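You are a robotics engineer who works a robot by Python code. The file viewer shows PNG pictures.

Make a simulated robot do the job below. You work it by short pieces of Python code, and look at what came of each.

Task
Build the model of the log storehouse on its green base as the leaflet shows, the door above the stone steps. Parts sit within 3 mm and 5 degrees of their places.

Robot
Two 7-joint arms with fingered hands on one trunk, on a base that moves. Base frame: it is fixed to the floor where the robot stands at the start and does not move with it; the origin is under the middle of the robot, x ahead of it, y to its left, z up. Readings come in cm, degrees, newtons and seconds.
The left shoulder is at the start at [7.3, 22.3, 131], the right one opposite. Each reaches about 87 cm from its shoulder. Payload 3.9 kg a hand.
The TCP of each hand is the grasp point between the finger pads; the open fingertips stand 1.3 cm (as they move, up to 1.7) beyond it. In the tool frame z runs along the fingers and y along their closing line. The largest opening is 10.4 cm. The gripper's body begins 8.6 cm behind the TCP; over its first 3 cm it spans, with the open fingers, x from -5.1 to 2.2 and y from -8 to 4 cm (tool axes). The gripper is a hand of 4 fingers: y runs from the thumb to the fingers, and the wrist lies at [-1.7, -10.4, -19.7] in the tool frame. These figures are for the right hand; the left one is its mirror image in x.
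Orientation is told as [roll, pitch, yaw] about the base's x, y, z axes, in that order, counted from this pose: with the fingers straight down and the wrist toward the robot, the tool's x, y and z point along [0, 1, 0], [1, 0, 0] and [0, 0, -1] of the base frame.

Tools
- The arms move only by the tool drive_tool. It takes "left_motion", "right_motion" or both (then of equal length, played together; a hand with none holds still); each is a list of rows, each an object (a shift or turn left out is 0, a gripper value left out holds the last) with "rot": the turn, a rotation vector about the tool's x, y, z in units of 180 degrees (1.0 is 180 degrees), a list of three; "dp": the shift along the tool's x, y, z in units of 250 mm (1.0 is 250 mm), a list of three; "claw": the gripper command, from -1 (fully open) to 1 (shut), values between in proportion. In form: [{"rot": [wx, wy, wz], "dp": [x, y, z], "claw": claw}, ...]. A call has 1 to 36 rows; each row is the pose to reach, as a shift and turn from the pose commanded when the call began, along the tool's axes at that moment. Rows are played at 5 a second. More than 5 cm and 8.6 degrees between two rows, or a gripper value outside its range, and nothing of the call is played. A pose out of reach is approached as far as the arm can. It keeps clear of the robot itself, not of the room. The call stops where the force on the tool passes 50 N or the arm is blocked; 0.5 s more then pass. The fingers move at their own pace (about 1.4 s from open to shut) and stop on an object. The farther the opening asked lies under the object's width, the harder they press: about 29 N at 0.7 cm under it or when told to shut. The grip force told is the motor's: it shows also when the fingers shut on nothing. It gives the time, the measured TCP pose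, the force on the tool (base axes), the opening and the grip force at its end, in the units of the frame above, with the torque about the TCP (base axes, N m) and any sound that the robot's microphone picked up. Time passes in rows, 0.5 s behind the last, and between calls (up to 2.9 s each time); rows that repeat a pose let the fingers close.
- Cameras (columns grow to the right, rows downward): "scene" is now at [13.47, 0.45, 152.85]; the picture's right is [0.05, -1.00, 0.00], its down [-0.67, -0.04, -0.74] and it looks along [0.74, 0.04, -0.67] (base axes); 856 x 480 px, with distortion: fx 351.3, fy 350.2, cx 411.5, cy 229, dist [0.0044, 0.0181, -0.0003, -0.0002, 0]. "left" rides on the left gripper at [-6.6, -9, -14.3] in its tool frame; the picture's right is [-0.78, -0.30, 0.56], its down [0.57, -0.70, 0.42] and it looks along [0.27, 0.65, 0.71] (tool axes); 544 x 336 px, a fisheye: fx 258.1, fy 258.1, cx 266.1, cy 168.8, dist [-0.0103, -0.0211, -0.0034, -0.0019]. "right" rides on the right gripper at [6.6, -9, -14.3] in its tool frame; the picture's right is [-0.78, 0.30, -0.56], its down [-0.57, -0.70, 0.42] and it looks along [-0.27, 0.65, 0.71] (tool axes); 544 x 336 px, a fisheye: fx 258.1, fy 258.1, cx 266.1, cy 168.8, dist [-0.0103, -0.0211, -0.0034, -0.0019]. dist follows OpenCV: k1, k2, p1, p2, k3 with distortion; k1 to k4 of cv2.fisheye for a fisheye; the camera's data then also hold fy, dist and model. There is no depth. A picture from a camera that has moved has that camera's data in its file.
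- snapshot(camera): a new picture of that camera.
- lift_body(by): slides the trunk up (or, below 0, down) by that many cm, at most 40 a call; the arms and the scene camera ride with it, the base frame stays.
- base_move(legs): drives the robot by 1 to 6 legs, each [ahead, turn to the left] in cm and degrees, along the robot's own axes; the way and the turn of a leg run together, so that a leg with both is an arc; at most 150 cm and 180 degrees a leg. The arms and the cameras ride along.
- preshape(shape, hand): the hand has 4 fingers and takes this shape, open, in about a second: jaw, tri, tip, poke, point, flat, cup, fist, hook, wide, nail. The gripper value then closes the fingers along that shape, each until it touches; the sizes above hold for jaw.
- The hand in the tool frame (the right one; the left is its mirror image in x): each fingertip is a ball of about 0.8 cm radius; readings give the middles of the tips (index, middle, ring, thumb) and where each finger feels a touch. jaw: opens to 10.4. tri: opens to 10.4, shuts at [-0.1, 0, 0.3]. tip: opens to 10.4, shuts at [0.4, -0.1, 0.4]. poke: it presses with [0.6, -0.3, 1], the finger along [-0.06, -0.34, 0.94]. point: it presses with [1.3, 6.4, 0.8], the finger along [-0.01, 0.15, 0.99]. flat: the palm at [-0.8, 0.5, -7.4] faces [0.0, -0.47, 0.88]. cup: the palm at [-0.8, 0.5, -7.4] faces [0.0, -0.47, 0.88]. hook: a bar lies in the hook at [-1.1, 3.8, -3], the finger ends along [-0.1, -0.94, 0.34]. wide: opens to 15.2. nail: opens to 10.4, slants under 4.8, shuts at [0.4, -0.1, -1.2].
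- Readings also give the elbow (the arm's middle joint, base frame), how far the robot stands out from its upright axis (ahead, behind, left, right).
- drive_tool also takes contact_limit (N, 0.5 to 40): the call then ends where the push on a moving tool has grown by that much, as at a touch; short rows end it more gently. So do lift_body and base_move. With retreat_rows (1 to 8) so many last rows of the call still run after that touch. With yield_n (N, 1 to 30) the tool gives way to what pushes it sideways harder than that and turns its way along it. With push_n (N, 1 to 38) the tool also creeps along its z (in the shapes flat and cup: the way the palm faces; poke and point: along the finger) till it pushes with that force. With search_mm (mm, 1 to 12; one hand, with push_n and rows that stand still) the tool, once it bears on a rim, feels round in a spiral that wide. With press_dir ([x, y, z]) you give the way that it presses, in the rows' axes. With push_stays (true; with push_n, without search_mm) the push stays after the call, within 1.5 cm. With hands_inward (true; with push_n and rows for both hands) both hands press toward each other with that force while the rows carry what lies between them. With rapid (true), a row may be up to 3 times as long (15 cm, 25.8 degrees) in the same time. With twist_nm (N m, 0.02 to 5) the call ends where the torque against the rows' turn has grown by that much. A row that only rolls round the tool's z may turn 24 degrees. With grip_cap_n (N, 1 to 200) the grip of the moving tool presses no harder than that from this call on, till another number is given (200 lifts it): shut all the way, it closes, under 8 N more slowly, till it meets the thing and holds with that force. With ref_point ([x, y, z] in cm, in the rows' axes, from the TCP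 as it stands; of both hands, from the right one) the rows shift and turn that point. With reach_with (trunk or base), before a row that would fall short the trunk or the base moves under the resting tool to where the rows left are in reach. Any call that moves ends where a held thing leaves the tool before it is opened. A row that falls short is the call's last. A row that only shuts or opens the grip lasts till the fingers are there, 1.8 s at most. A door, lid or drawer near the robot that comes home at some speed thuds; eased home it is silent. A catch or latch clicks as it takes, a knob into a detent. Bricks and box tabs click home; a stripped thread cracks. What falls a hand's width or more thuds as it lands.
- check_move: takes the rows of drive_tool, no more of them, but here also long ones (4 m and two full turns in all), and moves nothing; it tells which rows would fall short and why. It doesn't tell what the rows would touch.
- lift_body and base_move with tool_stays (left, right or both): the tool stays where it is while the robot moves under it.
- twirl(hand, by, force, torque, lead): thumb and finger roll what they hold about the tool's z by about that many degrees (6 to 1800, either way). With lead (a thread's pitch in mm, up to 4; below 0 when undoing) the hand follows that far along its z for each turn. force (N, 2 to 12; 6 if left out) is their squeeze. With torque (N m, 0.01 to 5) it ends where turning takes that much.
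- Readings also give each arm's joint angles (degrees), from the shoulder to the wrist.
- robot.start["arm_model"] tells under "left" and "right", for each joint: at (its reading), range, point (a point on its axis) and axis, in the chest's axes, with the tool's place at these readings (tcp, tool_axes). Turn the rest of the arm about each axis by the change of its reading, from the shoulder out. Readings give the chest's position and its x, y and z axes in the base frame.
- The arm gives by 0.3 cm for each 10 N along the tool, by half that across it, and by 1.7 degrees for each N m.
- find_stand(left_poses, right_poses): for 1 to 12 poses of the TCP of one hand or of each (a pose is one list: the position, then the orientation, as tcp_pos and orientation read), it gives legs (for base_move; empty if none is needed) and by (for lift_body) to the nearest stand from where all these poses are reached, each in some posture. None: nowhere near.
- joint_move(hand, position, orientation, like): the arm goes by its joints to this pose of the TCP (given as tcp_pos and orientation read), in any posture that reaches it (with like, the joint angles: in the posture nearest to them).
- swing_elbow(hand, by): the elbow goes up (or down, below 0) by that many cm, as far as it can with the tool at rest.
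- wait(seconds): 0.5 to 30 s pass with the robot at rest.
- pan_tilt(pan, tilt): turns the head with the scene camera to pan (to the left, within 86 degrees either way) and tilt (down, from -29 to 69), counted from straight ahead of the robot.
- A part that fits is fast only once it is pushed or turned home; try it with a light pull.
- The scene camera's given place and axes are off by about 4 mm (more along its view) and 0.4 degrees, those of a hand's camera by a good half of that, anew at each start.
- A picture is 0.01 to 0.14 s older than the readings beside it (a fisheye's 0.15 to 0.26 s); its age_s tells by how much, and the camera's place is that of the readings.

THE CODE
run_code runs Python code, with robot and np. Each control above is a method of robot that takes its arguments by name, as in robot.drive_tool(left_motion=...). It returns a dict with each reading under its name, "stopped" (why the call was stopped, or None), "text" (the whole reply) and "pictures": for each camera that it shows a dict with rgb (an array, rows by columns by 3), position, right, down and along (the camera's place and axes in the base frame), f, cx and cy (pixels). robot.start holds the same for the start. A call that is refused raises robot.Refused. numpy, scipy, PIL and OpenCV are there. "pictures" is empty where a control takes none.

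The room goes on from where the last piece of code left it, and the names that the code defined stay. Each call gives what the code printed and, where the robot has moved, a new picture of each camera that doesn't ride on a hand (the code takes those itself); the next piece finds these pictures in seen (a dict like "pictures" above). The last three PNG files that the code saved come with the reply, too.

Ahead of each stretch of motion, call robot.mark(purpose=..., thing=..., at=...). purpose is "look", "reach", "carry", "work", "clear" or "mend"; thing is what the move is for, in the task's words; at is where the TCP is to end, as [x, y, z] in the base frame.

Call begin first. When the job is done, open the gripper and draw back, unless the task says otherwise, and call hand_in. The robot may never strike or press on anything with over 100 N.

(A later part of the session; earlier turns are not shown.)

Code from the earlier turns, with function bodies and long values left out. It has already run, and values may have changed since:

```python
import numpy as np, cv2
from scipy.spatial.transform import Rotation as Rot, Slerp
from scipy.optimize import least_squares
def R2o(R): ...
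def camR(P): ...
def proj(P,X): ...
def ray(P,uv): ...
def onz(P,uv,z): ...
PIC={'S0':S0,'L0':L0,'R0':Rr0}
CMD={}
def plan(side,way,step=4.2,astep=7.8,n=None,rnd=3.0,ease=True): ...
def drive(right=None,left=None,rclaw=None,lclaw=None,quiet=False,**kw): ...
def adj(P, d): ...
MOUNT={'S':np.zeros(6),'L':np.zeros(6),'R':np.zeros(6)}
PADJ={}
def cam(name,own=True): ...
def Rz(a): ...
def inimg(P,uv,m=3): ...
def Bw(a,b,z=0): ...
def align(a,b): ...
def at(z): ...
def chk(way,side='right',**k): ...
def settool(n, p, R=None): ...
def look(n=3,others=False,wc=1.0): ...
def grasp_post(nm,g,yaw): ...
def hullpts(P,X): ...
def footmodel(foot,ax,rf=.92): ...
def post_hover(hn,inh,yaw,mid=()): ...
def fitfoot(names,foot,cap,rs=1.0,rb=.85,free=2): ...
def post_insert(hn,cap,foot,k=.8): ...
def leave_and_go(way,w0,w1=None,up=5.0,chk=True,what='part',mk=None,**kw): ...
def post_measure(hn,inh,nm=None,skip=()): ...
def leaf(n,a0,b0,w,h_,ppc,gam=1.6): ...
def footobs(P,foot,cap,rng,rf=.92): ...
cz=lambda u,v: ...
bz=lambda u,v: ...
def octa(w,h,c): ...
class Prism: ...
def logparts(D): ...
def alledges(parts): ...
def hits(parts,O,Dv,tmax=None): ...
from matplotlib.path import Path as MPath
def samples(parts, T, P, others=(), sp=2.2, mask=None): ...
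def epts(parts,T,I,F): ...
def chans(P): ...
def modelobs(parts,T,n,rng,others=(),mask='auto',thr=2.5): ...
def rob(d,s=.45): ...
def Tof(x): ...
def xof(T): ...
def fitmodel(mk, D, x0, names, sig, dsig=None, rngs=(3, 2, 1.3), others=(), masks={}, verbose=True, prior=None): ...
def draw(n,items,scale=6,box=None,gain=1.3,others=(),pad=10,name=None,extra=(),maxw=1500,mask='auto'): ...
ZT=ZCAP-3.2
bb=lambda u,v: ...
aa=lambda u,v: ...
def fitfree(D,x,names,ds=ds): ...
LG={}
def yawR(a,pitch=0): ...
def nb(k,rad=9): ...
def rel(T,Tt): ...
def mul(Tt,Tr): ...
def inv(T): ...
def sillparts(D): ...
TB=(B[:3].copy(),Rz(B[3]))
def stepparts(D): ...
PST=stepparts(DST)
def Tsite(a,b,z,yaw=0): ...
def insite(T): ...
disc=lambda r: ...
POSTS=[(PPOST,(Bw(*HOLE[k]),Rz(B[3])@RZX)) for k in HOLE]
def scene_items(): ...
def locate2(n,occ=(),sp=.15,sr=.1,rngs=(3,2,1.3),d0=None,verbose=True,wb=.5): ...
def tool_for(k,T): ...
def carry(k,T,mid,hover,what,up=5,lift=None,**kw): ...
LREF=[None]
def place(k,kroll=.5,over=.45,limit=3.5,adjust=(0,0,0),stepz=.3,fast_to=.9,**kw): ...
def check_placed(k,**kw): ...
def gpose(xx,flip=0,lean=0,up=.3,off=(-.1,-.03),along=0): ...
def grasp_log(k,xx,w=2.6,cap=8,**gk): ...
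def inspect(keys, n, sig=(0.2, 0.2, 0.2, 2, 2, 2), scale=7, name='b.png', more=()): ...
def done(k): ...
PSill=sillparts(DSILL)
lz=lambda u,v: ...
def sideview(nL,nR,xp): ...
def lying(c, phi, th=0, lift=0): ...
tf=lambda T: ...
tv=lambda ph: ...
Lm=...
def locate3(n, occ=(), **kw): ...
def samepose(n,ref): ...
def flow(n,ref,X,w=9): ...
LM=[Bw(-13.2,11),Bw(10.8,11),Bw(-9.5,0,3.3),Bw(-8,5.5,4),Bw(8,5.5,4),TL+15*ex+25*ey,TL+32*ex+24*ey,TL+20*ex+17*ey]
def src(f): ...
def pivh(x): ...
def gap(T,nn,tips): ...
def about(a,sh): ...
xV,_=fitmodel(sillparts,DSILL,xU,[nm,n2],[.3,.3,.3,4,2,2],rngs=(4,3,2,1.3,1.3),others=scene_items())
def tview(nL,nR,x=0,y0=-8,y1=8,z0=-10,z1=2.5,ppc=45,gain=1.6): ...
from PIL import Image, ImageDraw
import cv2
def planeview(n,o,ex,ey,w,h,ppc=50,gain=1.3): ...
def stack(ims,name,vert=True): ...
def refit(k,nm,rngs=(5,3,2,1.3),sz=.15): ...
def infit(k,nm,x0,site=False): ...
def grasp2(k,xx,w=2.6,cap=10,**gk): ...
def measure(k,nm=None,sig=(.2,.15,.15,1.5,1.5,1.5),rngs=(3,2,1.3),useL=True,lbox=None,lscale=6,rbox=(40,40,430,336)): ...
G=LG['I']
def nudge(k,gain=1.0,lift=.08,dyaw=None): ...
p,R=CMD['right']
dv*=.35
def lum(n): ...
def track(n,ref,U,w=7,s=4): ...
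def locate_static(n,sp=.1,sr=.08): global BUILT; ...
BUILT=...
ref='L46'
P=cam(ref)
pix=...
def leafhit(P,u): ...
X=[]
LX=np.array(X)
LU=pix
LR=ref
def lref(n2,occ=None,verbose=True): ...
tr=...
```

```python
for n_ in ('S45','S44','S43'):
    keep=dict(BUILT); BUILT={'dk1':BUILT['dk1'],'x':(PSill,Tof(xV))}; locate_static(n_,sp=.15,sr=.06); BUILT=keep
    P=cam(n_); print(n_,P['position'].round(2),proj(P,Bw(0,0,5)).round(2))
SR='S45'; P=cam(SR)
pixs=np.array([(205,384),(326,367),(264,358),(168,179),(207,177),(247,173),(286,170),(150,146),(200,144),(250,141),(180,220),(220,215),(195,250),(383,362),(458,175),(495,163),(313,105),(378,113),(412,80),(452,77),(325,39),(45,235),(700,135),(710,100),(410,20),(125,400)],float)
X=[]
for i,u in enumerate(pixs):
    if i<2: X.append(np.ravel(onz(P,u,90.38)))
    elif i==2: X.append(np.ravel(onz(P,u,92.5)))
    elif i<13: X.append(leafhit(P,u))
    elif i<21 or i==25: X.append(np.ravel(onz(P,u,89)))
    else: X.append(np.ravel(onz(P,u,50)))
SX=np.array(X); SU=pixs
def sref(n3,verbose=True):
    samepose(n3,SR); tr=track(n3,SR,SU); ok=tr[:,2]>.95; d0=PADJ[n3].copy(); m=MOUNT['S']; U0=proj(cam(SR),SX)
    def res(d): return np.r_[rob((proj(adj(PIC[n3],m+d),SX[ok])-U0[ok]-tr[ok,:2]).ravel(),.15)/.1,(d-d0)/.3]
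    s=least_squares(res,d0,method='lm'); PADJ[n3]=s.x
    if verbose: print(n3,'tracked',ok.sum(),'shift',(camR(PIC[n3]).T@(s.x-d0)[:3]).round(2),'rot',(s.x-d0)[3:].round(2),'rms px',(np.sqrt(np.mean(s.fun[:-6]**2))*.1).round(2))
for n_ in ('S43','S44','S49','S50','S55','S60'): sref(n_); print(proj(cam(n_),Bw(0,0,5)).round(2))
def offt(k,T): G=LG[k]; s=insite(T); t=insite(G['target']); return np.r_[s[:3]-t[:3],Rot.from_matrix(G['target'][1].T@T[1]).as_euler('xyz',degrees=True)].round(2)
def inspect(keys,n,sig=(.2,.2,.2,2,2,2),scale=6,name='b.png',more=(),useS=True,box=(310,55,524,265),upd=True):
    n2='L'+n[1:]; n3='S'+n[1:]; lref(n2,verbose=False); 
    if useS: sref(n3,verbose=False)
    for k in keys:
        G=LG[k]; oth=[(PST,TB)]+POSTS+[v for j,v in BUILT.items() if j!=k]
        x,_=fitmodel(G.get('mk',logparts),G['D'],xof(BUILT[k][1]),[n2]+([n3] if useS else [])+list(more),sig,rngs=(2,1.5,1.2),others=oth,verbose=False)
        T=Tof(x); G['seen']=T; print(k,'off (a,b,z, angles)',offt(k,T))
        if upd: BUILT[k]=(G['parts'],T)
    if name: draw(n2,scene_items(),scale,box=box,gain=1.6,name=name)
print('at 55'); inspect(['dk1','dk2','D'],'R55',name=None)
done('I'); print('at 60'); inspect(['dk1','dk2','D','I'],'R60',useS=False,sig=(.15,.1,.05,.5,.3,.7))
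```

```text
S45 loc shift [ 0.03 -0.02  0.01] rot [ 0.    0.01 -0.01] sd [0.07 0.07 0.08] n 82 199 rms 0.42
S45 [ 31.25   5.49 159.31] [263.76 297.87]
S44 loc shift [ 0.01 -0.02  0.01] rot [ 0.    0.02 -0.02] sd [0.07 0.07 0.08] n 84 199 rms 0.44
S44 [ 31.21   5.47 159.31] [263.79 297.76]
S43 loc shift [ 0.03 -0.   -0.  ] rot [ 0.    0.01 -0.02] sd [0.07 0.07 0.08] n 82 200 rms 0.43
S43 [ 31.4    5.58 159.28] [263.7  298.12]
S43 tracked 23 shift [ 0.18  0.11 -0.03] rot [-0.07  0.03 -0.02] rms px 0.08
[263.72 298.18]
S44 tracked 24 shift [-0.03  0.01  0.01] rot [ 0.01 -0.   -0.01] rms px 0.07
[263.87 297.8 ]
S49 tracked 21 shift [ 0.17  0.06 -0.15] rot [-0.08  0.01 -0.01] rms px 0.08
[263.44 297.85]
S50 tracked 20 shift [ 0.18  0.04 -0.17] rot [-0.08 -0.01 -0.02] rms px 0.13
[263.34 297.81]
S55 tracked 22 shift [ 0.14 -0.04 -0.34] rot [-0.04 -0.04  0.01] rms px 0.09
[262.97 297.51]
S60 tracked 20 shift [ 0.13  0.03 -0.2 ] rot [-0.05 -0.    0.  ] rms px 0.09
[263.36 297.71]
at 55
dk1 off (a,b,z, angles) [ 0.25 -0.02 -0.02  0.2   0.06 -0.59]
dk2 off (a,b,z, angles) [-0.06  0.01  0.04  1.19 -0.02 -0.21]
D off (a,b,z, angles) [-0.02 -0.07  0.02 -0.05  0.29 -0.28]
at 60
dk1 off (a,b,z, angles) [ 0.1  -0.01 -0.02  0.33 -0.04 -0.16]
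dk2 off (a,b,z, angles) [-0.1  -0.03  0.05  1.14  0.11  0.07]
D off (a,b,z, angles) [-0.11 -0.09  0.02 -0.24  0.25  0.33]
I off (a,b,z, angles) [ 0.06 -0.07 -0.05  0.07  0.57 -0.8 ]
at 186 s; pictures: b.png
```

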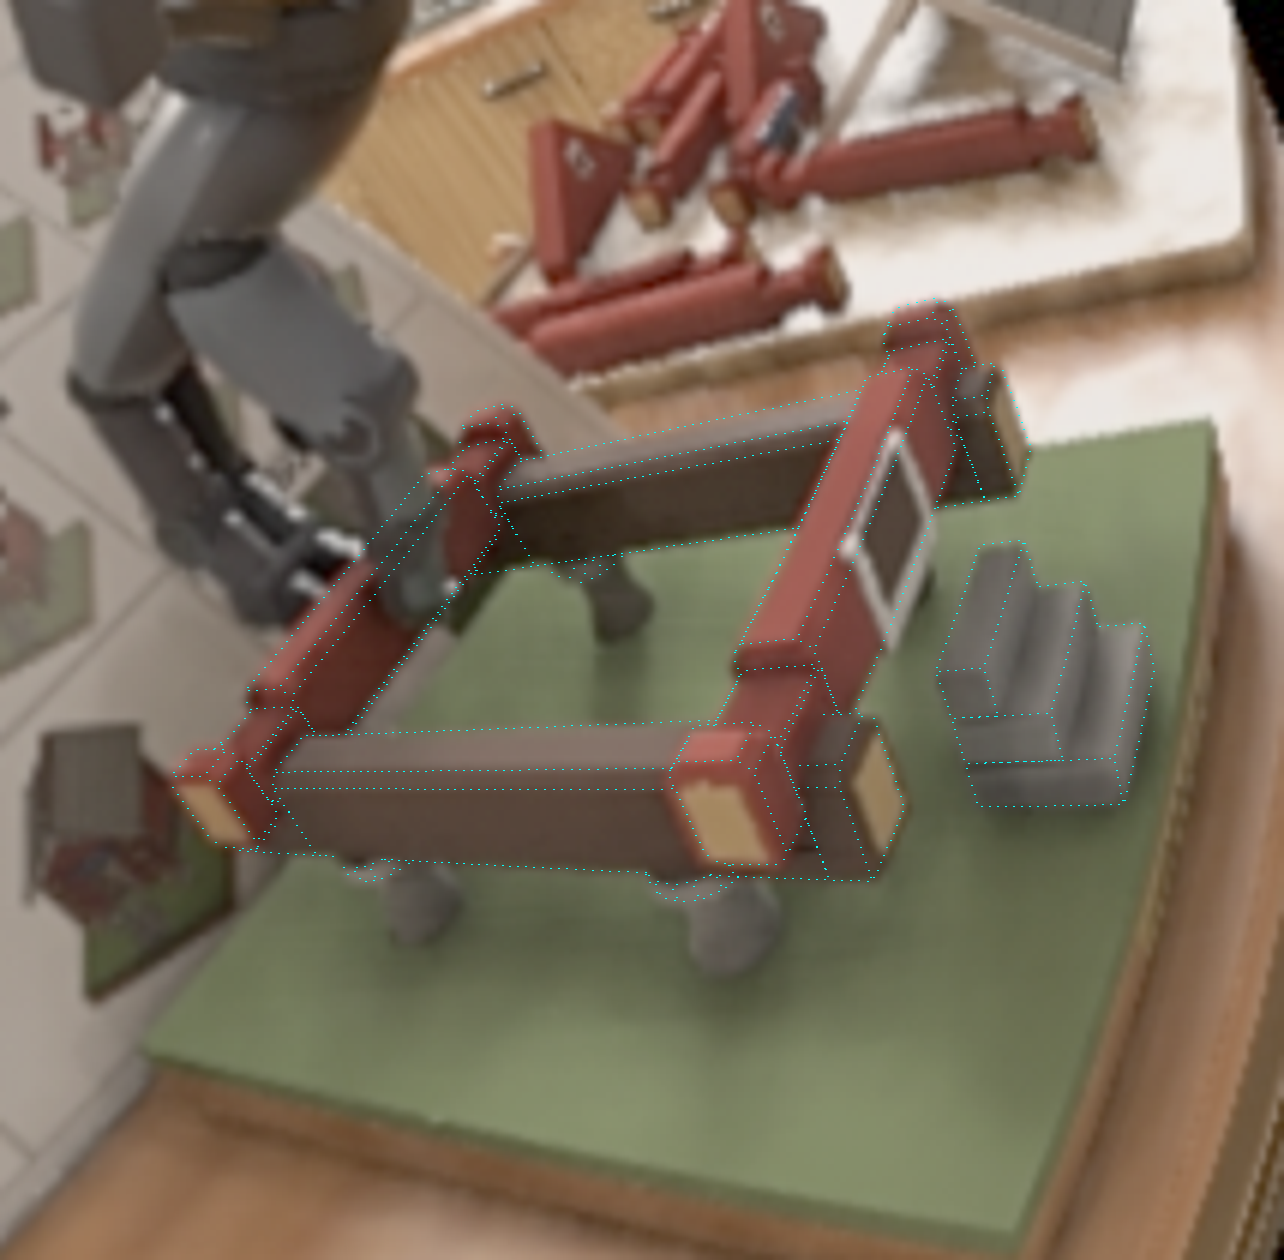

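```python
def crop(n,box,s,gain=1.3):
    im=PIC[n]['rgb'][box[1]:box[3],box[0]:box[2]].astype(np.float32); im=(255*(im/255)**(1/gain)).astype(np.uint8)
    return Image.fromarray(im).resize((int(im.shape[1]*s),int(im.shape[0]*s)),Image.BICUBIC)
crop('S55',(370,170,660,370),5).save('a.png')
crop('L55',(380,10,530,130),9,1.6).save('b.png')
print([k for k in PIC])
```

```text
['S0', 'L0', 'R0', 'S1', 'L1', 'R1', 'S2', 'L2', 'R2', 'R3', 'L3', 'S3', 'R4', 'R5', 'R6', 'L6', 'S6', 'R7', 'L7', 'S7', 'R8', 'L8', 'S8', 'R9', 'L9', 'S9', 'R10', 'L10', 'S10', 'R11', 'L11', 'S11', 'R12', 'L12', 'S12', 'R13', 'L13', 'S13', 'R14', 'L14', 'S14', 'R15', 'L15', 'S15', 'R16', 'L16', 'S16', 'R17', 'L17', 'S17', 'R18', 'L18', 'S18', 'R19', 'L19', 'S19', 'R20', 'L20', 'S20', 'R21', 'L21', 'S21', 'R22', 'L22', 'S22', 'R23', 'L23', 'S23', 'R24', 'R25', 'L25', 'S25', 'R26', 'L26', 'S26', 'R27', 'L27', 'S27', 'R28', 'L28', 'S28', 'R29', 'R30', 'L30', 'S30', 'R31', 'L31', 'S31', 'R32', 'L32', 'S32', 'R33', 'L33', 'S33', 'R34', 'L34', 'S34', 'R35', 'L35', 'S35', 'R36', 'L36', 'S36', 'R37', 'L37', 'S37', 'R38', 'L38', 'S38', 'R39', 'L39', 'S39', 'R40', 'L40', 'S40', 'R41', 'L41', 'S41', 'R42', 'L42', 'S42', 'R43', 'L43', 'S43', 'R44', 'L44', 'S44', 'R45', 'L45', 'S45', 'R46', 'L46', 'S46', 'R47', 'L47', 'S47', 'R48', 'L48', 'S48', 'R49', 'L49', 'S49', 'R50', 'L50', 'S50', 'R51', 'R52', 'R53', 'L53', 'S53', 'R54', 'L54', 'S54', 'R55', 'L55', 'S55', 'R56', 'R57', 'L57', 'S57', 'R58', 'L58', 'S58', 'R59', 'L59', 'S59', 'R60', 'L60', 'S60']
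at 186 s; pictures: a.png, b.png
```

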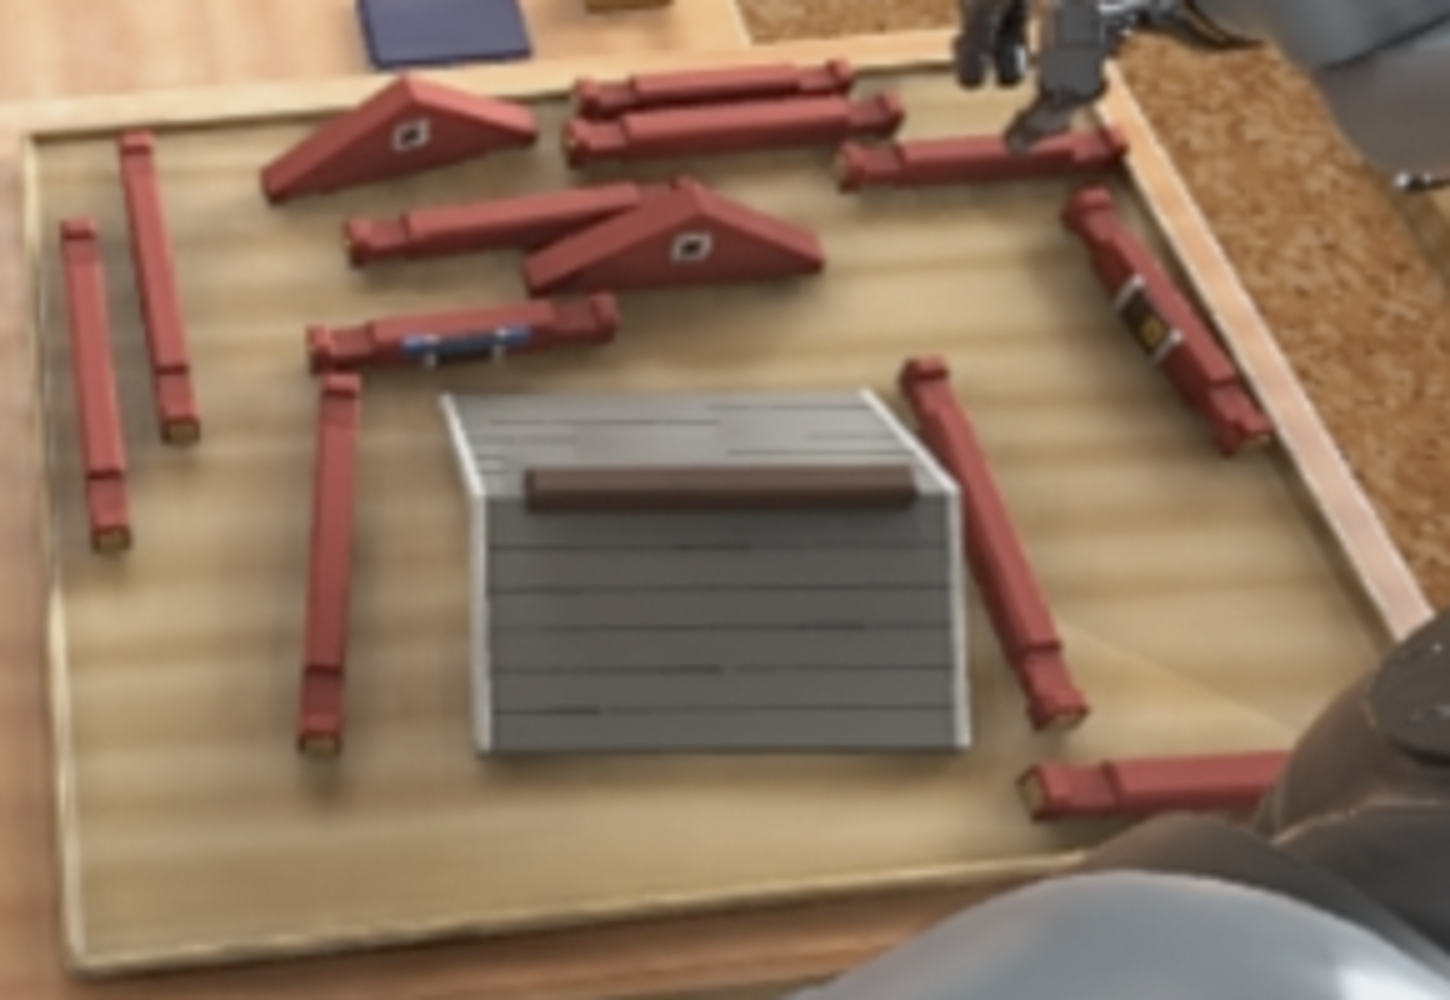

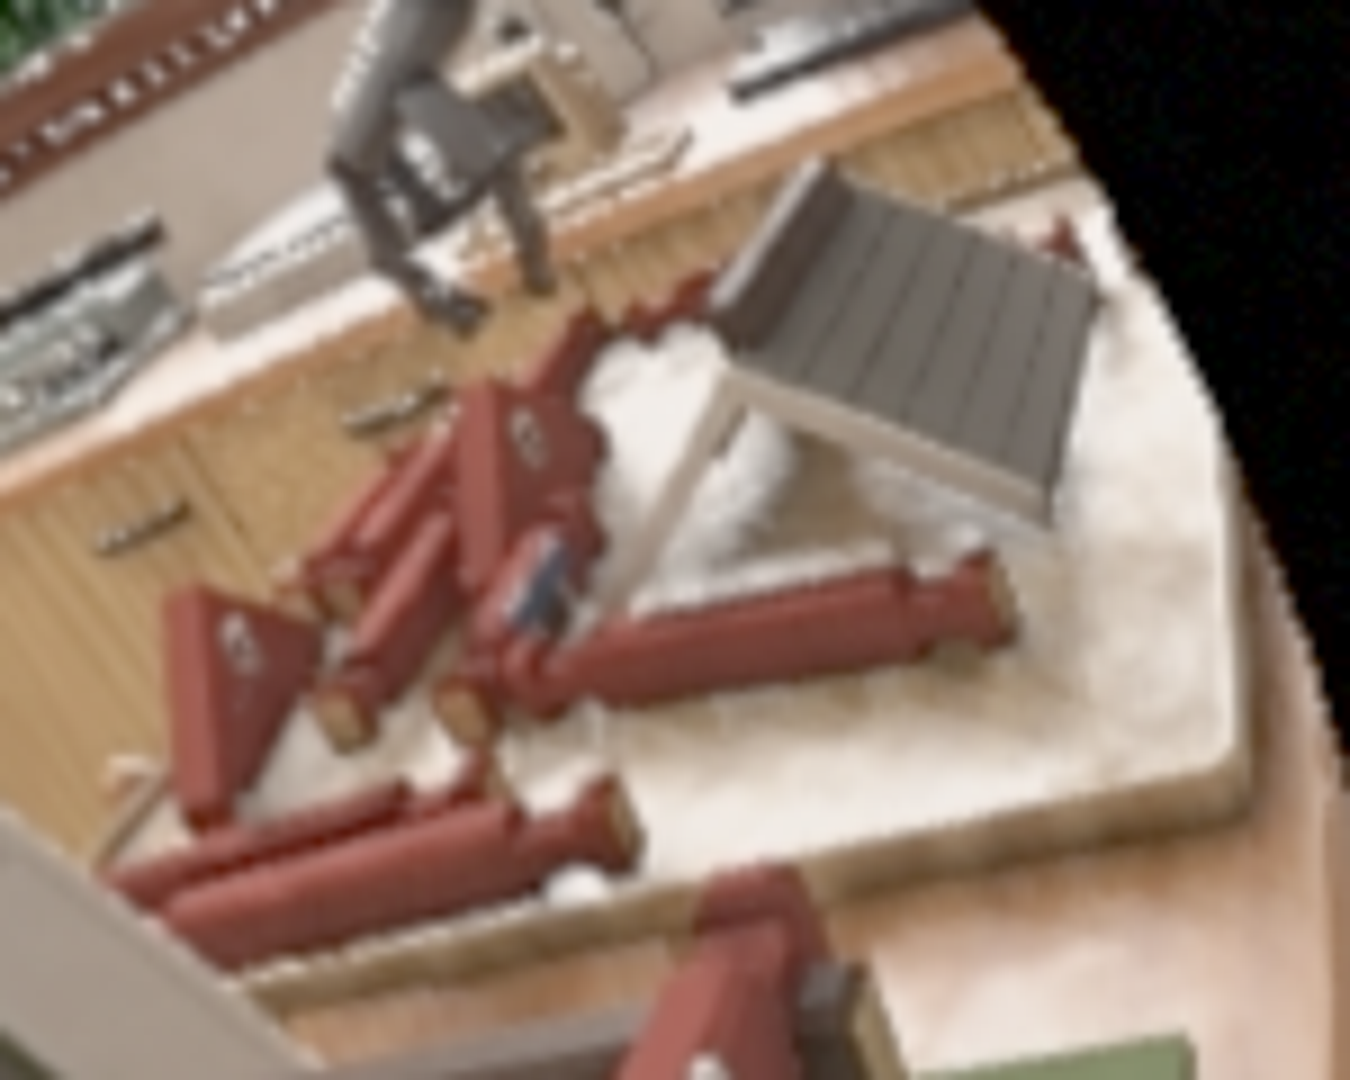

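```python
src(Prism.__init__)
def gableparts(D):
    L,he,H,w=D   # local x: thickness, y: length, z up from the bottom
    return [Prism(np.array([(L,0),(L,he),(0,H),(-L,he),(-L,0)]),-w,w)]
def roofparts(D):
    L,W,H,tk,bl,bw,bt=D  # half length, half width (eave's lower tip), outer apex height over the eave's lower tip, slab thickness, beam half length, half width, top
    # slab with square-cut eave
    from scipy.optimize import brentq
    f=lambda a:(H-tk/np.cos(a))-W*np.tan(a); a=brentq(f,.1,1.2); s,c=np.sin(a),np.cos(a)
    r=np.array([(W,0),(W+tk*s,tk*c),(0,H),(0,H-tk/c)]); l=(r*[-1,1])[::-1]
    b=np.array([(bw,H-bw*s/c),(bw,bt),(-bw,bt),(-bw,H-bw*s/c)])
    return [Prism(r,-L,L),Prism(l,-L,L),Prism(b,-bl,bl)]
P=cam('S55')
f=lambda u,v,z:np.ravel(onz(P,np.array([370+u/5-.5,170+v/5-.5]),z)).round(2)
print('g1',f(270,202,ZT),f(537,143,ZT),'g2',f(530,297,ZT),f(824,272,ZT))
print('roof',f(482,752,ZT+.6),f(968,748,ZT+.6),f(445,397,ZT+.6),f(866,392,ZT+.6),'apex',f(480,495,95.3),f(957,490,95.3),'beam',f(528,478,96.6),f(912,475,96.6))
```

```text
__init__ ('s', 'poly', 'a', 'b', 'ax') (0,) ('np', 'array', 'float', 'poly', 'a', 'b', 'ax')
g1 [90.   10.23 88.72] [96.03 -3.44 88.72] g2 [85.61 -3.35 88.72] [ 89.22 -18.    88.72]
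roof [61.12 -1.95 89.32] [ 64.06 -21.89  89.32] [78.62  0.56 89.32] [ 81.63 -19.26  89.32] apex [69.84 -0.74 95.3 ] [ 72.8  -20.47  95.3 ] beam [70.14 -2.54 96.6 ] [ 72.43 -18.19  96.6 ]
at 186 s; pictures: none, as the robot has not moved
```

```python
DG=np.array([7.5,1.0,6.0,.89]); DR=np.array([10.0,8.6,6.6,.6,7.9,.75,7.9])
def gx(a,b):
    a=np.array(a);b=np.array(b); c=(a+b)/2; h=np.degrees(np.arctan2(*(a-b)[::-1]))-90; return np.r_[c+Rz(h)[:2,:2]@[.89,0],ZT,0,0,h]
xg1=gx([90,10.23],[96.03,-3.44]); xg2=gx([85.61,-3.35],[89.22,-18.0]); xr=np.r_[71.35,-10.62,ZT,0,0,98.5]
tray=lambda ex=():[(v['parts'],Tof(v['x'])) for k,v in LG.items() if k not in BUILT and k not in ex]
lref('L55',verbose=False)
xg2,D2=fitmodel(gableparts,DG,xg2,['S55','L55','R55'],[.4,.4,.05,.3,.3,2],dsig=[.2,.3,.4,.1],rngs=(3,2,1.5,1.2),others=tray())
xg1,D1=fitmodel(gableparts,D2,xg1,['S55','L55','R55'],[.4,.4,.05,.3,.3,2],dsig=[.2,.3,.4,.1],rngs=(3,2,1.5,1.2),others=tray())
xr,Dr=fitmodel(roofparts,DR,xr,['S55','L55','R50'],[.4,.4,.05,.3,.3,2],dsig=[.2,.3,.4,.2,.3,.2,.3],rngs=(3,2,1.5,1.2),others=tray())
its=[(gableparts(D1),Tof(xg1)),(gableparts(D2),Tof(xg2)),(roofparts(Dr),Tof(xr))]
draw('S55',its,8,box=(410,175,580,330),name='a.png'); draw('L55',its,11,box=(390,20,510,110),name='b.png',gain=1.6)
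a=draw('R55',its,3.5,box=(0,0,140,336)); b=draw('R50',its,3.5,box=(0,0,200,336)); stack([a,b],'c.png',vert=False)
```

```text
fit [ 88.25 -10.28  88.68  -0.15  -0.16  14.27] sd [0.02 0.04 0.04 0.26 0.27 0.24] [7.477 0.777 6.043 0.964] n [87, 28, 61] rms 0.52
fit [93.46  3.76 88.77 -0.04 -0.11 24.21] sd [0.04 0.04 0.04 0.26 0.29 0.31] [7.407 1.084 5.922 0.907] n [82, 42, 50] rms 0.38
fit [ 71.15 -10.63  88.75  -0.16  -0.17  98.49] sd [0.02 0.02 0.03 0.13 0.13 0.07] [10.102  8.518  6.576  0.838  7.994  0.589  8.036] n [258, 93, 123] rms 0.43
at 186 s; pictures: a.png, b.png, c.png
```

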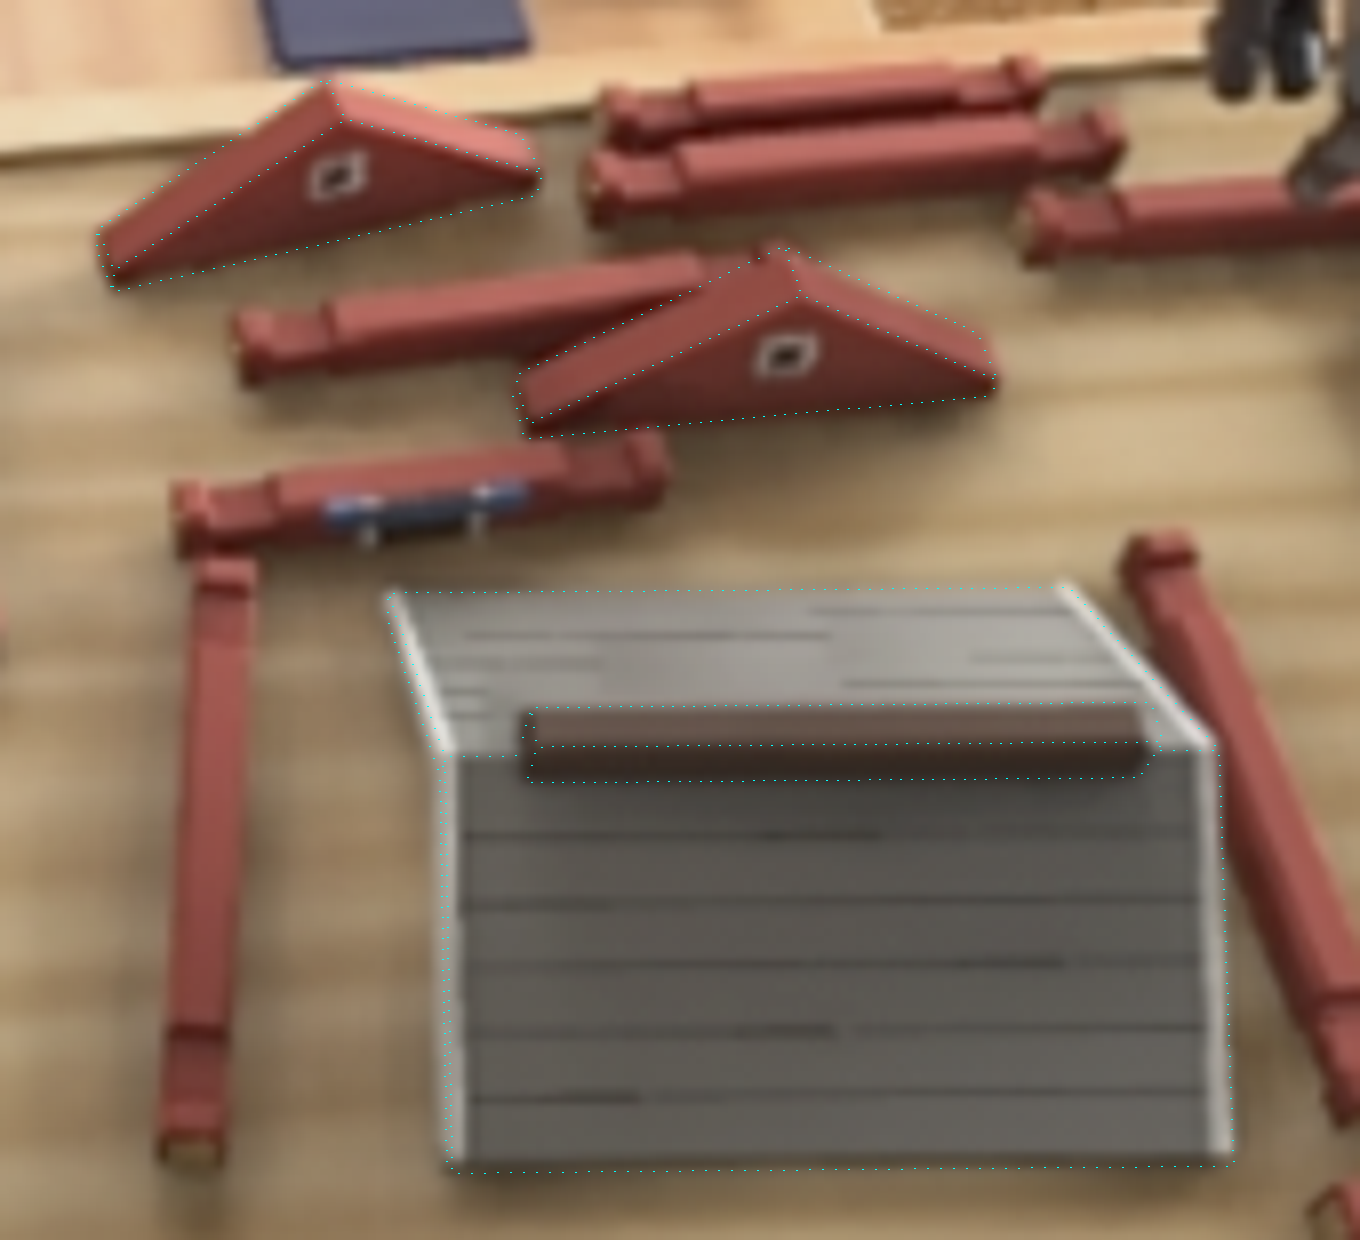

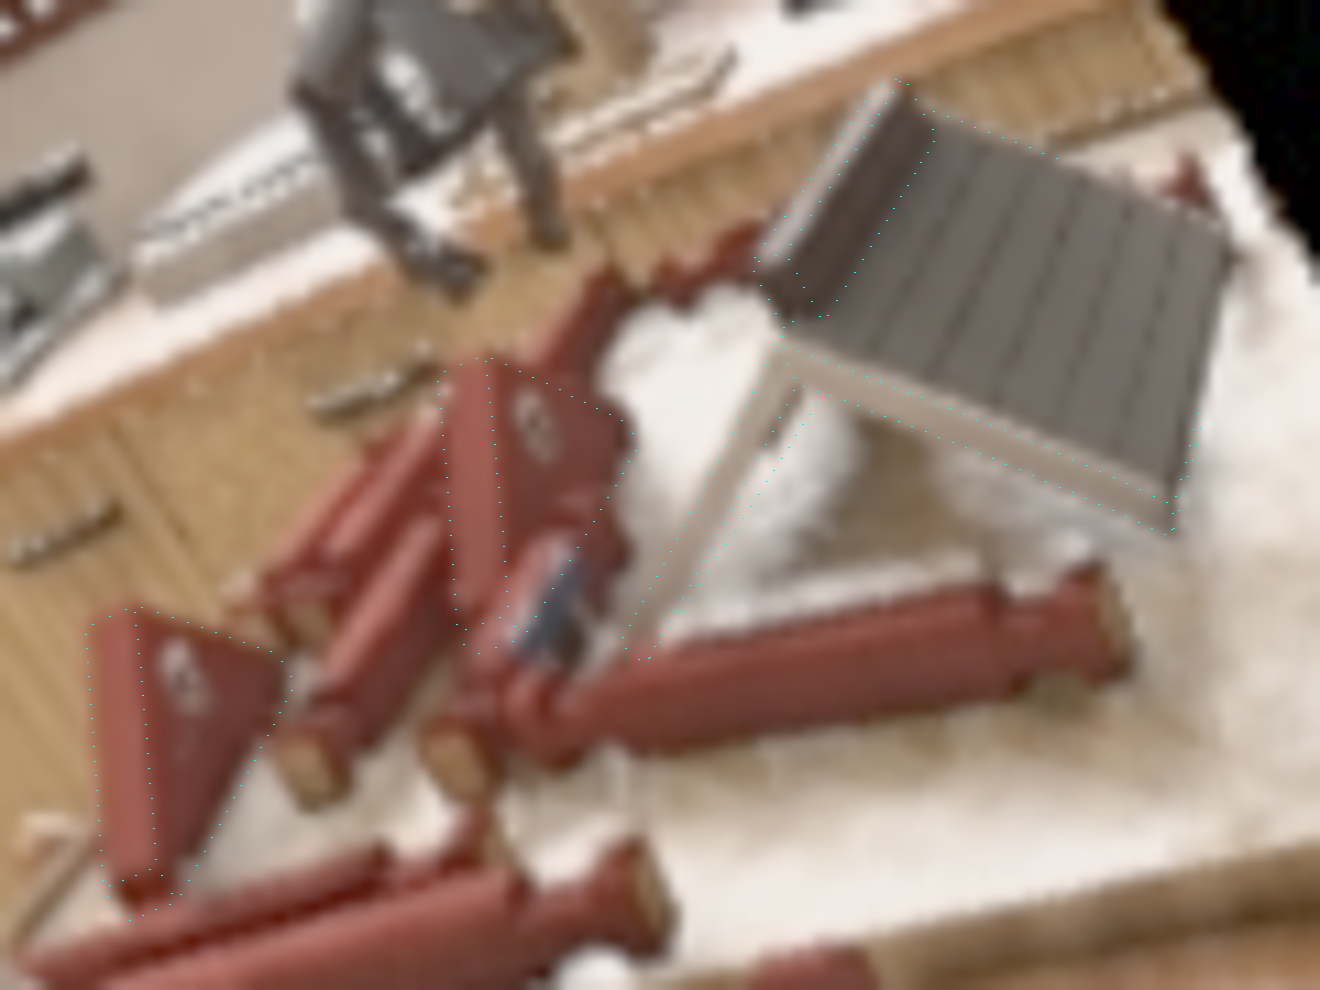

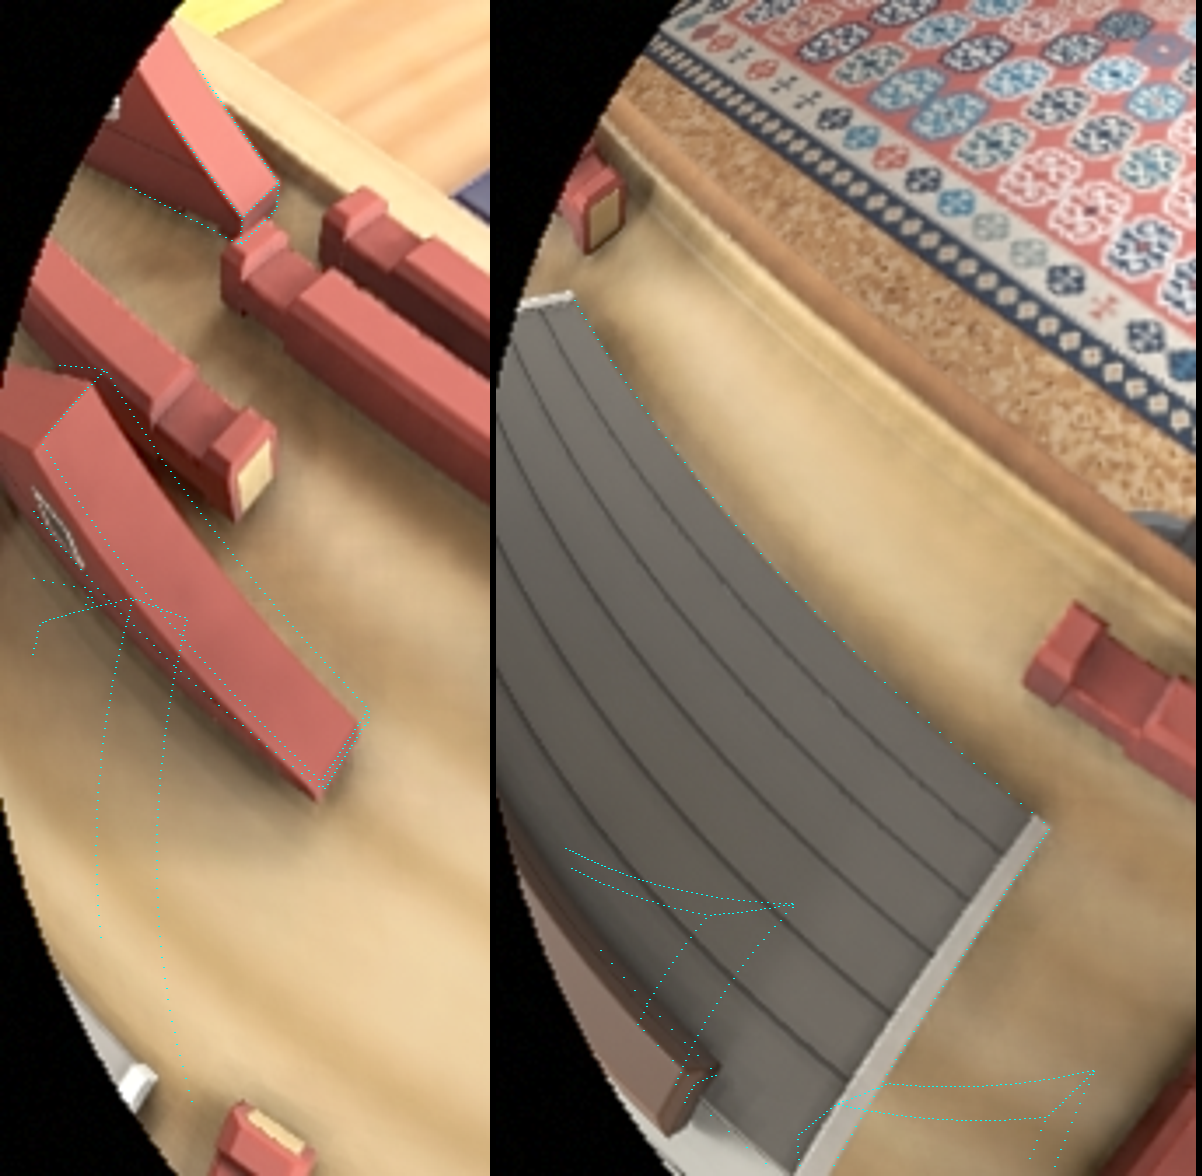

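```python
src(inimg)
DG=np.array([7.45,.9,6.0,.9]); PG=gableparts(DG); DR=Dr.copy(); PR=roofparts(DR)
LG['g1']=dict(x=xg1.copy(),D=DG,parts=PG,mk=gableparts); LG['g2']=dict(x=xg2.copy(),D=DG,parts=PG,mk=gableparts); LG['roof']=dict(x=xr.copy(),D=DR,parts=PR,mk=roofparts)
def sdist(parts,T,X):
    O=(X-T[0])@T[1]; out=np.full(len(X),1e9)
    for pr in parts:
        assert pr.ax==0
        Q=O[:,1:]; A=pr.poly; Bq=np.roll(A,-1,0); d=Bq-A; t=np.clip(((Q[:,None]-A)*d).sum(-1)/(d*d).sum(-1),0,1)
        dist=np.linalg.norm(Q[:,None]-(A+t[...,None]*d),axis=-1).min(1); ins=MPath(A).contains_points(Q); d2=np.where(ins,-dist,dist)
        dx=np.maximum(pr.a-O[:,0],O[:,0]-pr.b)
        out=np.minimum(out,np.where((d2>0)|(dx>0),np.hypot(np.maximum(d2,0),np.maximum(dx,0)),np.maximum(d2,dx)))
    return out
def handpts(w):
    y=.82+w/2; P_=[]
    def chain(name,pts):
        for (a,ra),(b,rb) in zip(pts[:-1],pts[1:]):
            for s in np.linspace(0,1,6): P_.append((name,np.array(a)*(1-s)+np.array(b)*s,ra*(1-s)+rb*s))
    for nm_,x0,x1 in (('index',.85,1.15),('middle',-1.1,-1.1)):
        chain(nm_,[((x0,y,.4),.8),(((x0+x1)/2,y+1.35,-.65),.9),((x1,4.7+(w-2.75)*.35,-3.1),.95),((x1,3.6,-7.4),1.1)])
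    chain('ring',[((-3,-.7,-5.4),.8),((-3.2,1,-3.6),.9),((-3.4,3,-3.6),.95),((-3.4,3.4,-7.4),1.1)])
    chain('thumb',[((0,-y,.3),.8),((0,-y-.85,-1.9),.9),((0,-3.7,-5.2),1.15),((0,-3.5,-9),1.5)])
    for x in (-4,-1.5,1.2):
        for yy in (-7,-4,-1,2,3.2): P_.append(('body',np.array([x,yy,-9.8]),1.2))
    P_.append(('camera',np.array([6.9,-9.6,-15]),2.6)); P_.append(('wrist',np.array([-1.7,-10.4,-19.7]),5))
    return P_
TLEAF=(np.array([74,23.5,88.38]),Rz(14.2+90)@Rot.from_euler('x',30,degrees=True).as_matrix()); PLEAF=[Prism(np.array([(0,0),(0,30.2),(-.4,30.2),(-.4,0)]),0,43)]
def clearance(pose,w,skip=(),top=3):
    H=handpts(w); X=pose[0]+np.array([h[1] for h in H])@pose[1].T; r=np.array([h[2] for h in H]); out=[]
    its={k:(v['parts'],Tof(v['x'])) for k,v in LG.items() if k not in skip}; its['leaflet']=(PLEAF,TLEAF)
    for k,(pr,T) in its.items():
        d=sdist(pr,T,X)-r; i=d.argmin(); out.append((round(float(d[i]),2),k,H[i][0]))
    return sorted(out)[:top]
print((TLEAF[0]+TLEAF[1]@[0,0,30.2]).round(1))
for k in 'ABCKFGMHJE':
    for flip in (0,180):
        t,Rg=gpose(LG[k]['x'],flip=flip,up=.05,off=(-.1,.15)); print(k,int(R2o(Rg)[2]),clearance((t,Rg),2.5,skip=(k,)))
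```

```text
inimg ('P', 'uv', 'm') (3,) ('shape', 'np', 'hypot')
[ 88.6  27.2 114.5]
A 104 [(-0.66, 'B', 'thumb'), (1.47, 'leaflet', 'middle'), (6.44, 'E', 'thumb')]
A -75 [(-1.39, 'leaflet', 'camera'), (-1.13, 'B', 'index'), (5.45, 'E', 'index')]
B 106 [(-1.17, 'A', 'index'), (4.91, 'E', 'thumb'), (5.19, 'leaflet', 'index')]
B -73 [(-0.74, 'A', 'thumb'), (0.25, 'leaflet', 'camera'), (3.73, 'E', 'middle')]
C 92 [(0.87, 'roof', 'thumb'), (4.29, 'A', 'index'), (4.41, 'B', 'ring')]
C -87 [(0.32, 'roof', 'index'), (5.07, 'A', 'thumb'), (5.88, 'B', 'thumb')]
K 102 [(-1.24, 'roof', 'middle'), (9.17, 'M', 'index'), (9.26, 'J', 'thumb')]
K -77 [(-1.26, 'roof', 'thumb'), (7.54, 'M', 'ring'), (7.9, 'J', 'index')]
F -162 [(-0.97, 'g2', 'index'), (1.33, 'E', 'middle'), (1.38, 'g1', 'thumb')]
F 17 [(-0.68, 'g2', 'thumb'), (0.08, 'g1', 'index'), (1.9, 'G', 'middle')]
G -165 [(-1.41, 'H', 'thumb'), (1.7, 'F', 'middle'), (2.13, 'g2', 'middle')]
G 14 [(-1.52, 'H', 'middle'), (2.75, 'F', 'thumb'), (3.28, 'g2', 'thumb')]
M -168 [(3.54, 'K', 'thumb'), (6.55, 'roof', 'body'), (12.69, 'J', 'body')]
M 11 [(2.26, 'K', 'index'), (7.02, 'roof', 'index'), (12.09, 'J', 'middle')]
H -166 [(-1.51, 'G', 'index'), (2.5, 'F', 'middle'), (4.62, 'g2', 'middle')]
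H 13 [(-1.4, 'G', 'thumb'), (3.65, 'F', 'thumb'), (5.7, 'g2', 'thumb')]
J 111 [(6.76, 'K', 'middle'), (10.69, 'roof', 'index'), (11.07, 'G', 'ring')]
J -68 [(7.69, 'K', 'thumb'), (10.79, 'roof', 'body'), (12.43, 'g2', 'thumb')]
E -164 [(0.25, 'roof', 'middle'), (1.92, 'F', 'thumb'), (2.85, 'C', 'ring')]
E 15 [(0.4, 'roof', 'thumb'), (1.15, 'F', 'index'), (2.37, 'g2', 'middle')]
at 186 s; pictures: none, as the robot has not moved
```

```python
def scan(k,skip,leans=(0,8,-8,15,-15),w=2.4):
    for flip in (0,180):
        for lean in leans:
            row=[]
            for al in (-8,-7,-6,-5,-4,-3,-2,-1,0,1,2,3,4,5,6,7,8):
                xx=LG[k]['x']; t,Rg=gpose(xx,flip=flip,up=.05,off=(-.1,.15),along=al)
                c=t+Rg@[-.1,.15,.35]; R2=Rg@Rot.from_euler('x',lean,degrees=True).as_matrix(); t2=c-R2@[-.1,.15,.35]
                row.append(clearance((t2,R2),w,skip=(k,)+tuple(skip))[0][0])
            print(k,'yaw',int(R2o(Rg)[2]),'lean',lean,' '.join('%4.1f'%v for v in row))
scan('A','CE',leans=(0,8)); scan('B','CE',leans=(0,8)); scan('K','CM',leans=(0,8,15,22)); scan('F','CEAB',leans=(0,8,-8)); scan('G','CEF',leans=(0,))
```

```text
A yaw 104 lean 0  3.6  2.6  1.6  0.6 -0.3 -0.6 -0.4 -0.4 -0.6 -0.6 -0.7 -0.7 -0.7 -0.7 -0.7 -0.7 -0.7
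A yaw 104 lean 8  3.6  2.6  1.6  0.7 -0.1 -0.3 -0.2 -0.2 -0.3 -0.4 -0.4 -0.4 -0.4 -0.5 -0.5 -0.5 -0.5
A yaw -75 lean 0  2.3  1.3  0.3 -0.7 -1.0 -0.7 -1.0 -1.1 -1.4 -2.3 -2.5 -1.6 -1.1 -1.2 -1.2 -1.4 -1.2
A yaw -75 lean 8  2.3  1.3  0.3 -0.7 -1.0 -1.0 -1.1 -1.5 -1.5 -1.7 -2.5 -2.2 -1.5 -1.5 -1.5 -1.5 -1.5
B yaw 106 lean 0 -1.1 -1.1 -1.1 -1.1 -1.1 -1.1 -1.1 -1.1 -1.1 -1.1 -1.0 -0.8 -1.0 -0.8  0.2  1.2  2.2
B yaw 106 lean 8 -1.5 -1.5 -1.5 -1.5 -1.5 -1.5 -1.5 -1.5 -1.5 -1.5 -1.0 -1.0 -1.0 -0.8  0.2  1.2  2.2
B yaw -73 lean 0 -0.6 -0.6 -0.6 -1.4 -2.1 -2.1 -1.4 -0.7 -0.7 -0.6 -0.6 -1.0 -1.9 -2.7 -3.6 -4.5 -5.1
B yaw -73 lean 8 -0.3 -0.3 -0.3 -0.4 -0.4 -0.4 -0.4 -0.4 -0.5 -0.3 -0.3 -0.5 -0.5 -1.2 -1.8 -2.3 -2.6
K yaw 102 lean 0 -0.5 -0.8 -1.1 -1.3 -1.3 -1.3 -1.3 -1.3 -1.2 -1.3 -1.2 -1.3 -1.3 -1.2 -1.1 -0.9 -0.5
K yaw 102 lean 8 -0.9 -1.1 -1.2 -1.3 -1.2 -1.3 -1.1 -1.2 -1.4 -1.3 -1.3 -1.2 -1.3 -1.2 -1.3 -1.2 -0.7
K yaw 102 lean 15 -1.2 -1.2 -1.4 -1.3 -1.3 -1.3 -1.2 -1.4 -1.3 -1.3 -1.3 -1.3 -1.3 -1.3 -1.2 -1.2 -1.0
K yaw 102 lean 22 -1.3 -1.3 -1.3 -1.2 -1.5 -1.4 -1.5 -1.4 -1.3 -1.2 -1.4 -1.3 -1.3 -1.2 -1.4 -1.3 -1.3
K yaw -77 lean 0  0.4  0.1 -0.1 -0.4 -0.7 -1.0 -1.1 -1.2 -1.2 -1.1 -0.9 -0.8 -0.7 -0.6 -0.4 -0.2  0.0
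K yaw -77 lean 8  0.7  0.5  0.2  0.1 -0.1 -0.3 -0.5 -0.7 -0.6 -0.6 -0.5 -0.5 -0.4 -0.3 -0.2 -0.1  0.2
K yaw -77 lean 15  1.0  0.8  0.6  0.5  0.3  0.2  0.1  0.0  0.0 -0.0 -0.1 -0.1 -0.1 -0.0  0.0  0.1  0.4
K yaw -77 lean 22  1.1  1.0  0.9  0.8  0.8  0.7  0.7  0.6  0.5  0.4  0.3  0.3  0.2  0.2  0.1  0.3  0.7
F yaw -162 lean 0 -1.8 -1.8 -1.8 -1.8 -1.8 -1.8 -1.7 -1.4 -1.0 -0.6 -0.1  0.5  0.2 -0.0  0.1  0.2  0.3
F yaw -162 lean 8 -1.8 -1.8 -1.8 -1.7 -1.8 -1.7 -1.8 -1.7 -1.3 -0.8 -0.2  0.7  0.9  0.8  0.8  0.8  0.8
F yaw -162 lean -8 -1.8 -1.8 -1.8 -1.8 -1.7 -1.6 -1.5 -1.1 -0.8 -0.4  0.1 -0.2 -0.6 -0.9 -0.7 -0.5 -0.3
F yaw 17 lean 0 -1.4 -1.6 -1.5 -1.4 -1.3 -1.1 -1.0 -0.8 -0.7 -0.3 -0.5 -0.6 -0.7 -0.8 -0.7 -0.8 -0.8
F yaw 17 lean 8 -1.1 -1.1 -1.1 -1.0 -0.9 -0.9 -0.8 -0.6 -0.5 -0.8 -0.9 -1.0 -1.1 -1.2 -1.3 -1.2 -1.3
F yaw 17 lean -8 -1.8 -1.8 -1.8 -1.7 -1.6 -1.4 -1.1 -0.9 -0.7 -0.2  0.1 -0.1 -0.2 -0.2 -0.1 -0.2 -0.1
G yaw -165 lean 0  0.2 -0.8 -0.8 -1.3 -0.9 -1.4 -1.4 -1.4 -1.4 -1.3 -1.3 -1.3 -1.3 -0.8 -1.0 -0.9 -0.8
G yaw 14 lean 0 -1.0 -1.0 -1.2 -1.0 -1.5 -1.5 -1.5 -1.5 -1.5 -1.4 -1.4 -1.4 -1.4 -1.4 -1.0 -1.0 -0.9
at 186 s; pictures: none, as the robot has not moved
```

```python
def surfpts(parts):
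    out=[]
    for pr in parts:
        n_=max(2,int((pr.b-pr.a)/1.5)+1)
        A=pr.poly; Q=np.vstack([A,(A+np.roll(A,-1,0))/2])
        for x in np.linspace(pr.a,pr.b,n_): out+= [(x,q[0],q[1]) for q in Q]
    return np.array(out)
def pathclear(way,w,held=None,skip=(),**k):
    ps,_=plan('right',way,step=1.5,**k); best={}
    its={j:(v['parts'],Tof(v['x'])) for j,v in LG.items() if j not in skip and j!=held}; its['leaflet']=(PLEAF,TLEAF); its['steps']=(PST,TB) if all(p.ax==0 for p in PST) else its['leaflet']
    H=handpts(w); X0=np.array([h[1] for h in H]); r=np.array([h[2] for h in H]); nmz=[h[0] for h in H]
    if held: Q=surfpts(LG[held]['parts']); Q=LG[held]['inh'][0]+Q@LG[held]['inh'][1].T; X0=np.vstack([X0,Q]); r=np.r_[r,np.zeros(len(Q))]; nmz+=['held']*len(Q)
    for i,(p,R) in enumerate(ps):
        X=p+X0@R.T
        for j,(pr,T) in its.items():
            if np.linalg.norm(T[0]-p)>40 and j!='leaflet': continue
            d=sdist(pr,T,X)-r; a=d.argmin()
            if j not in best or d[a]<best[j][0]: best[j]=(round(float(d[a]),1),j,nmz[a],'%d/%d'%(i,len(ps)))
    print('clear',sorted(best.values())[:5])
xC=LG['C']['x']; t,Rg=gpose(xC,flip=0,up=.05,off=(-.1,.15)); print(t,R2o(Rg))
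p,R=CMD['right']
way=[(t+[0,1,9],Rg),(t+[0,0,4.2],Rg)]
pathclear([(p+[0,0,5],R)]+way,2.6,skip=('I',)); print(chk([(p+[0,0,5],R)]+way+[(t,Rg)]))
r=leave_and_go(way,2.6,2.6,what='short log',mk=('long log',t.round(1)),rnd=3)
nm=look(others=True,n=6)
inspect(['I','D','dk2','dk1'],nm)
xx=refit('C',nm)
def show(nm,keys,xx=None): draw(nm,[(LG[k]['parts'],Tof(xx if (i==0 and xx is not None) else LG[k]['x'])) for i,k in enumerate(keys)],2.4,box=(0,0,544,336),name='a.png',gain=1.3)
show(nm,['C','A','B'],xx)
```

```text
[69.15730915  5.0285965  90.28817523] [ 0.         0.        92.6721307]
clear [(2.0, 'roof', 'thumb', '30/31'), (2.5, 'C', 'index', '30/31'), (2.8, 'dk1', 'index', '0/31'), (2.9, 'dk2', 'middle', '0/31'), (5.0, 'leaflet', 'middle', '0/31')]
every row is in reach
right fingertips at the last pose, as now bent (base frame): [[68.2, 6.3, 89.9], [70.1, 6.3, 89.9], [72.1, 4.6, 96.8], [69.1, 3.3, 90.0]]
t 190.4 stop None | right [69.13, 4.89, 94.48] [0.0, -0.2, 92.8] F [-0.7, -0.3, 0.4] T [0.0, -0.02, 0.03] w 2.55 f 0.0
   q [62.0, 83.6, -116.7, 110.8, 3.4, 6.1, 56.3] elbow [63.44, -27.17, 139.73] tips [[1.0, 2.12, 0.38], [-1.06, 2.08, 0.34], [-3.0, -0.67, -5.41], [0.04, -2.12, 0.3]] chest z 138.74
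   > right joints allow a turn about the tool's z of: [160.0, -290.0]
   meas-cmd [-0.03 -0.14 -0.01] [0.2  0.01 0.13]
R61 tool [69.1   4.96 94.47] [-0.12 -0.17 92.82]  vs cmd [-0.06 -0.07 -0.01] [ 0.17 -0.11  0.15]
I off (a,b,z, angles) [-0.12  0.03  0.01 -0.48  0.52 -0.28]
D off (a,b,z, angles) [-0.14 -0.06  0.02 -0.47  0.25  0.25]
dk2 off (a,b,z, angles) [-0.13  0.01  0.05  1.46  0.06 -0.27]
dk1 off (a,b,z, angles) [ 0.07  0.03 -0.01  0.08 -0.03 -0.25]
fit [69.31  5.14 89.8  -0.07 -0.02  2.64] sd [0.01 0.04 0.08 0.37 0.29 0.17]  n [276] rms 0.45
at 190 s; pictures: scene, b.png, a.png
```

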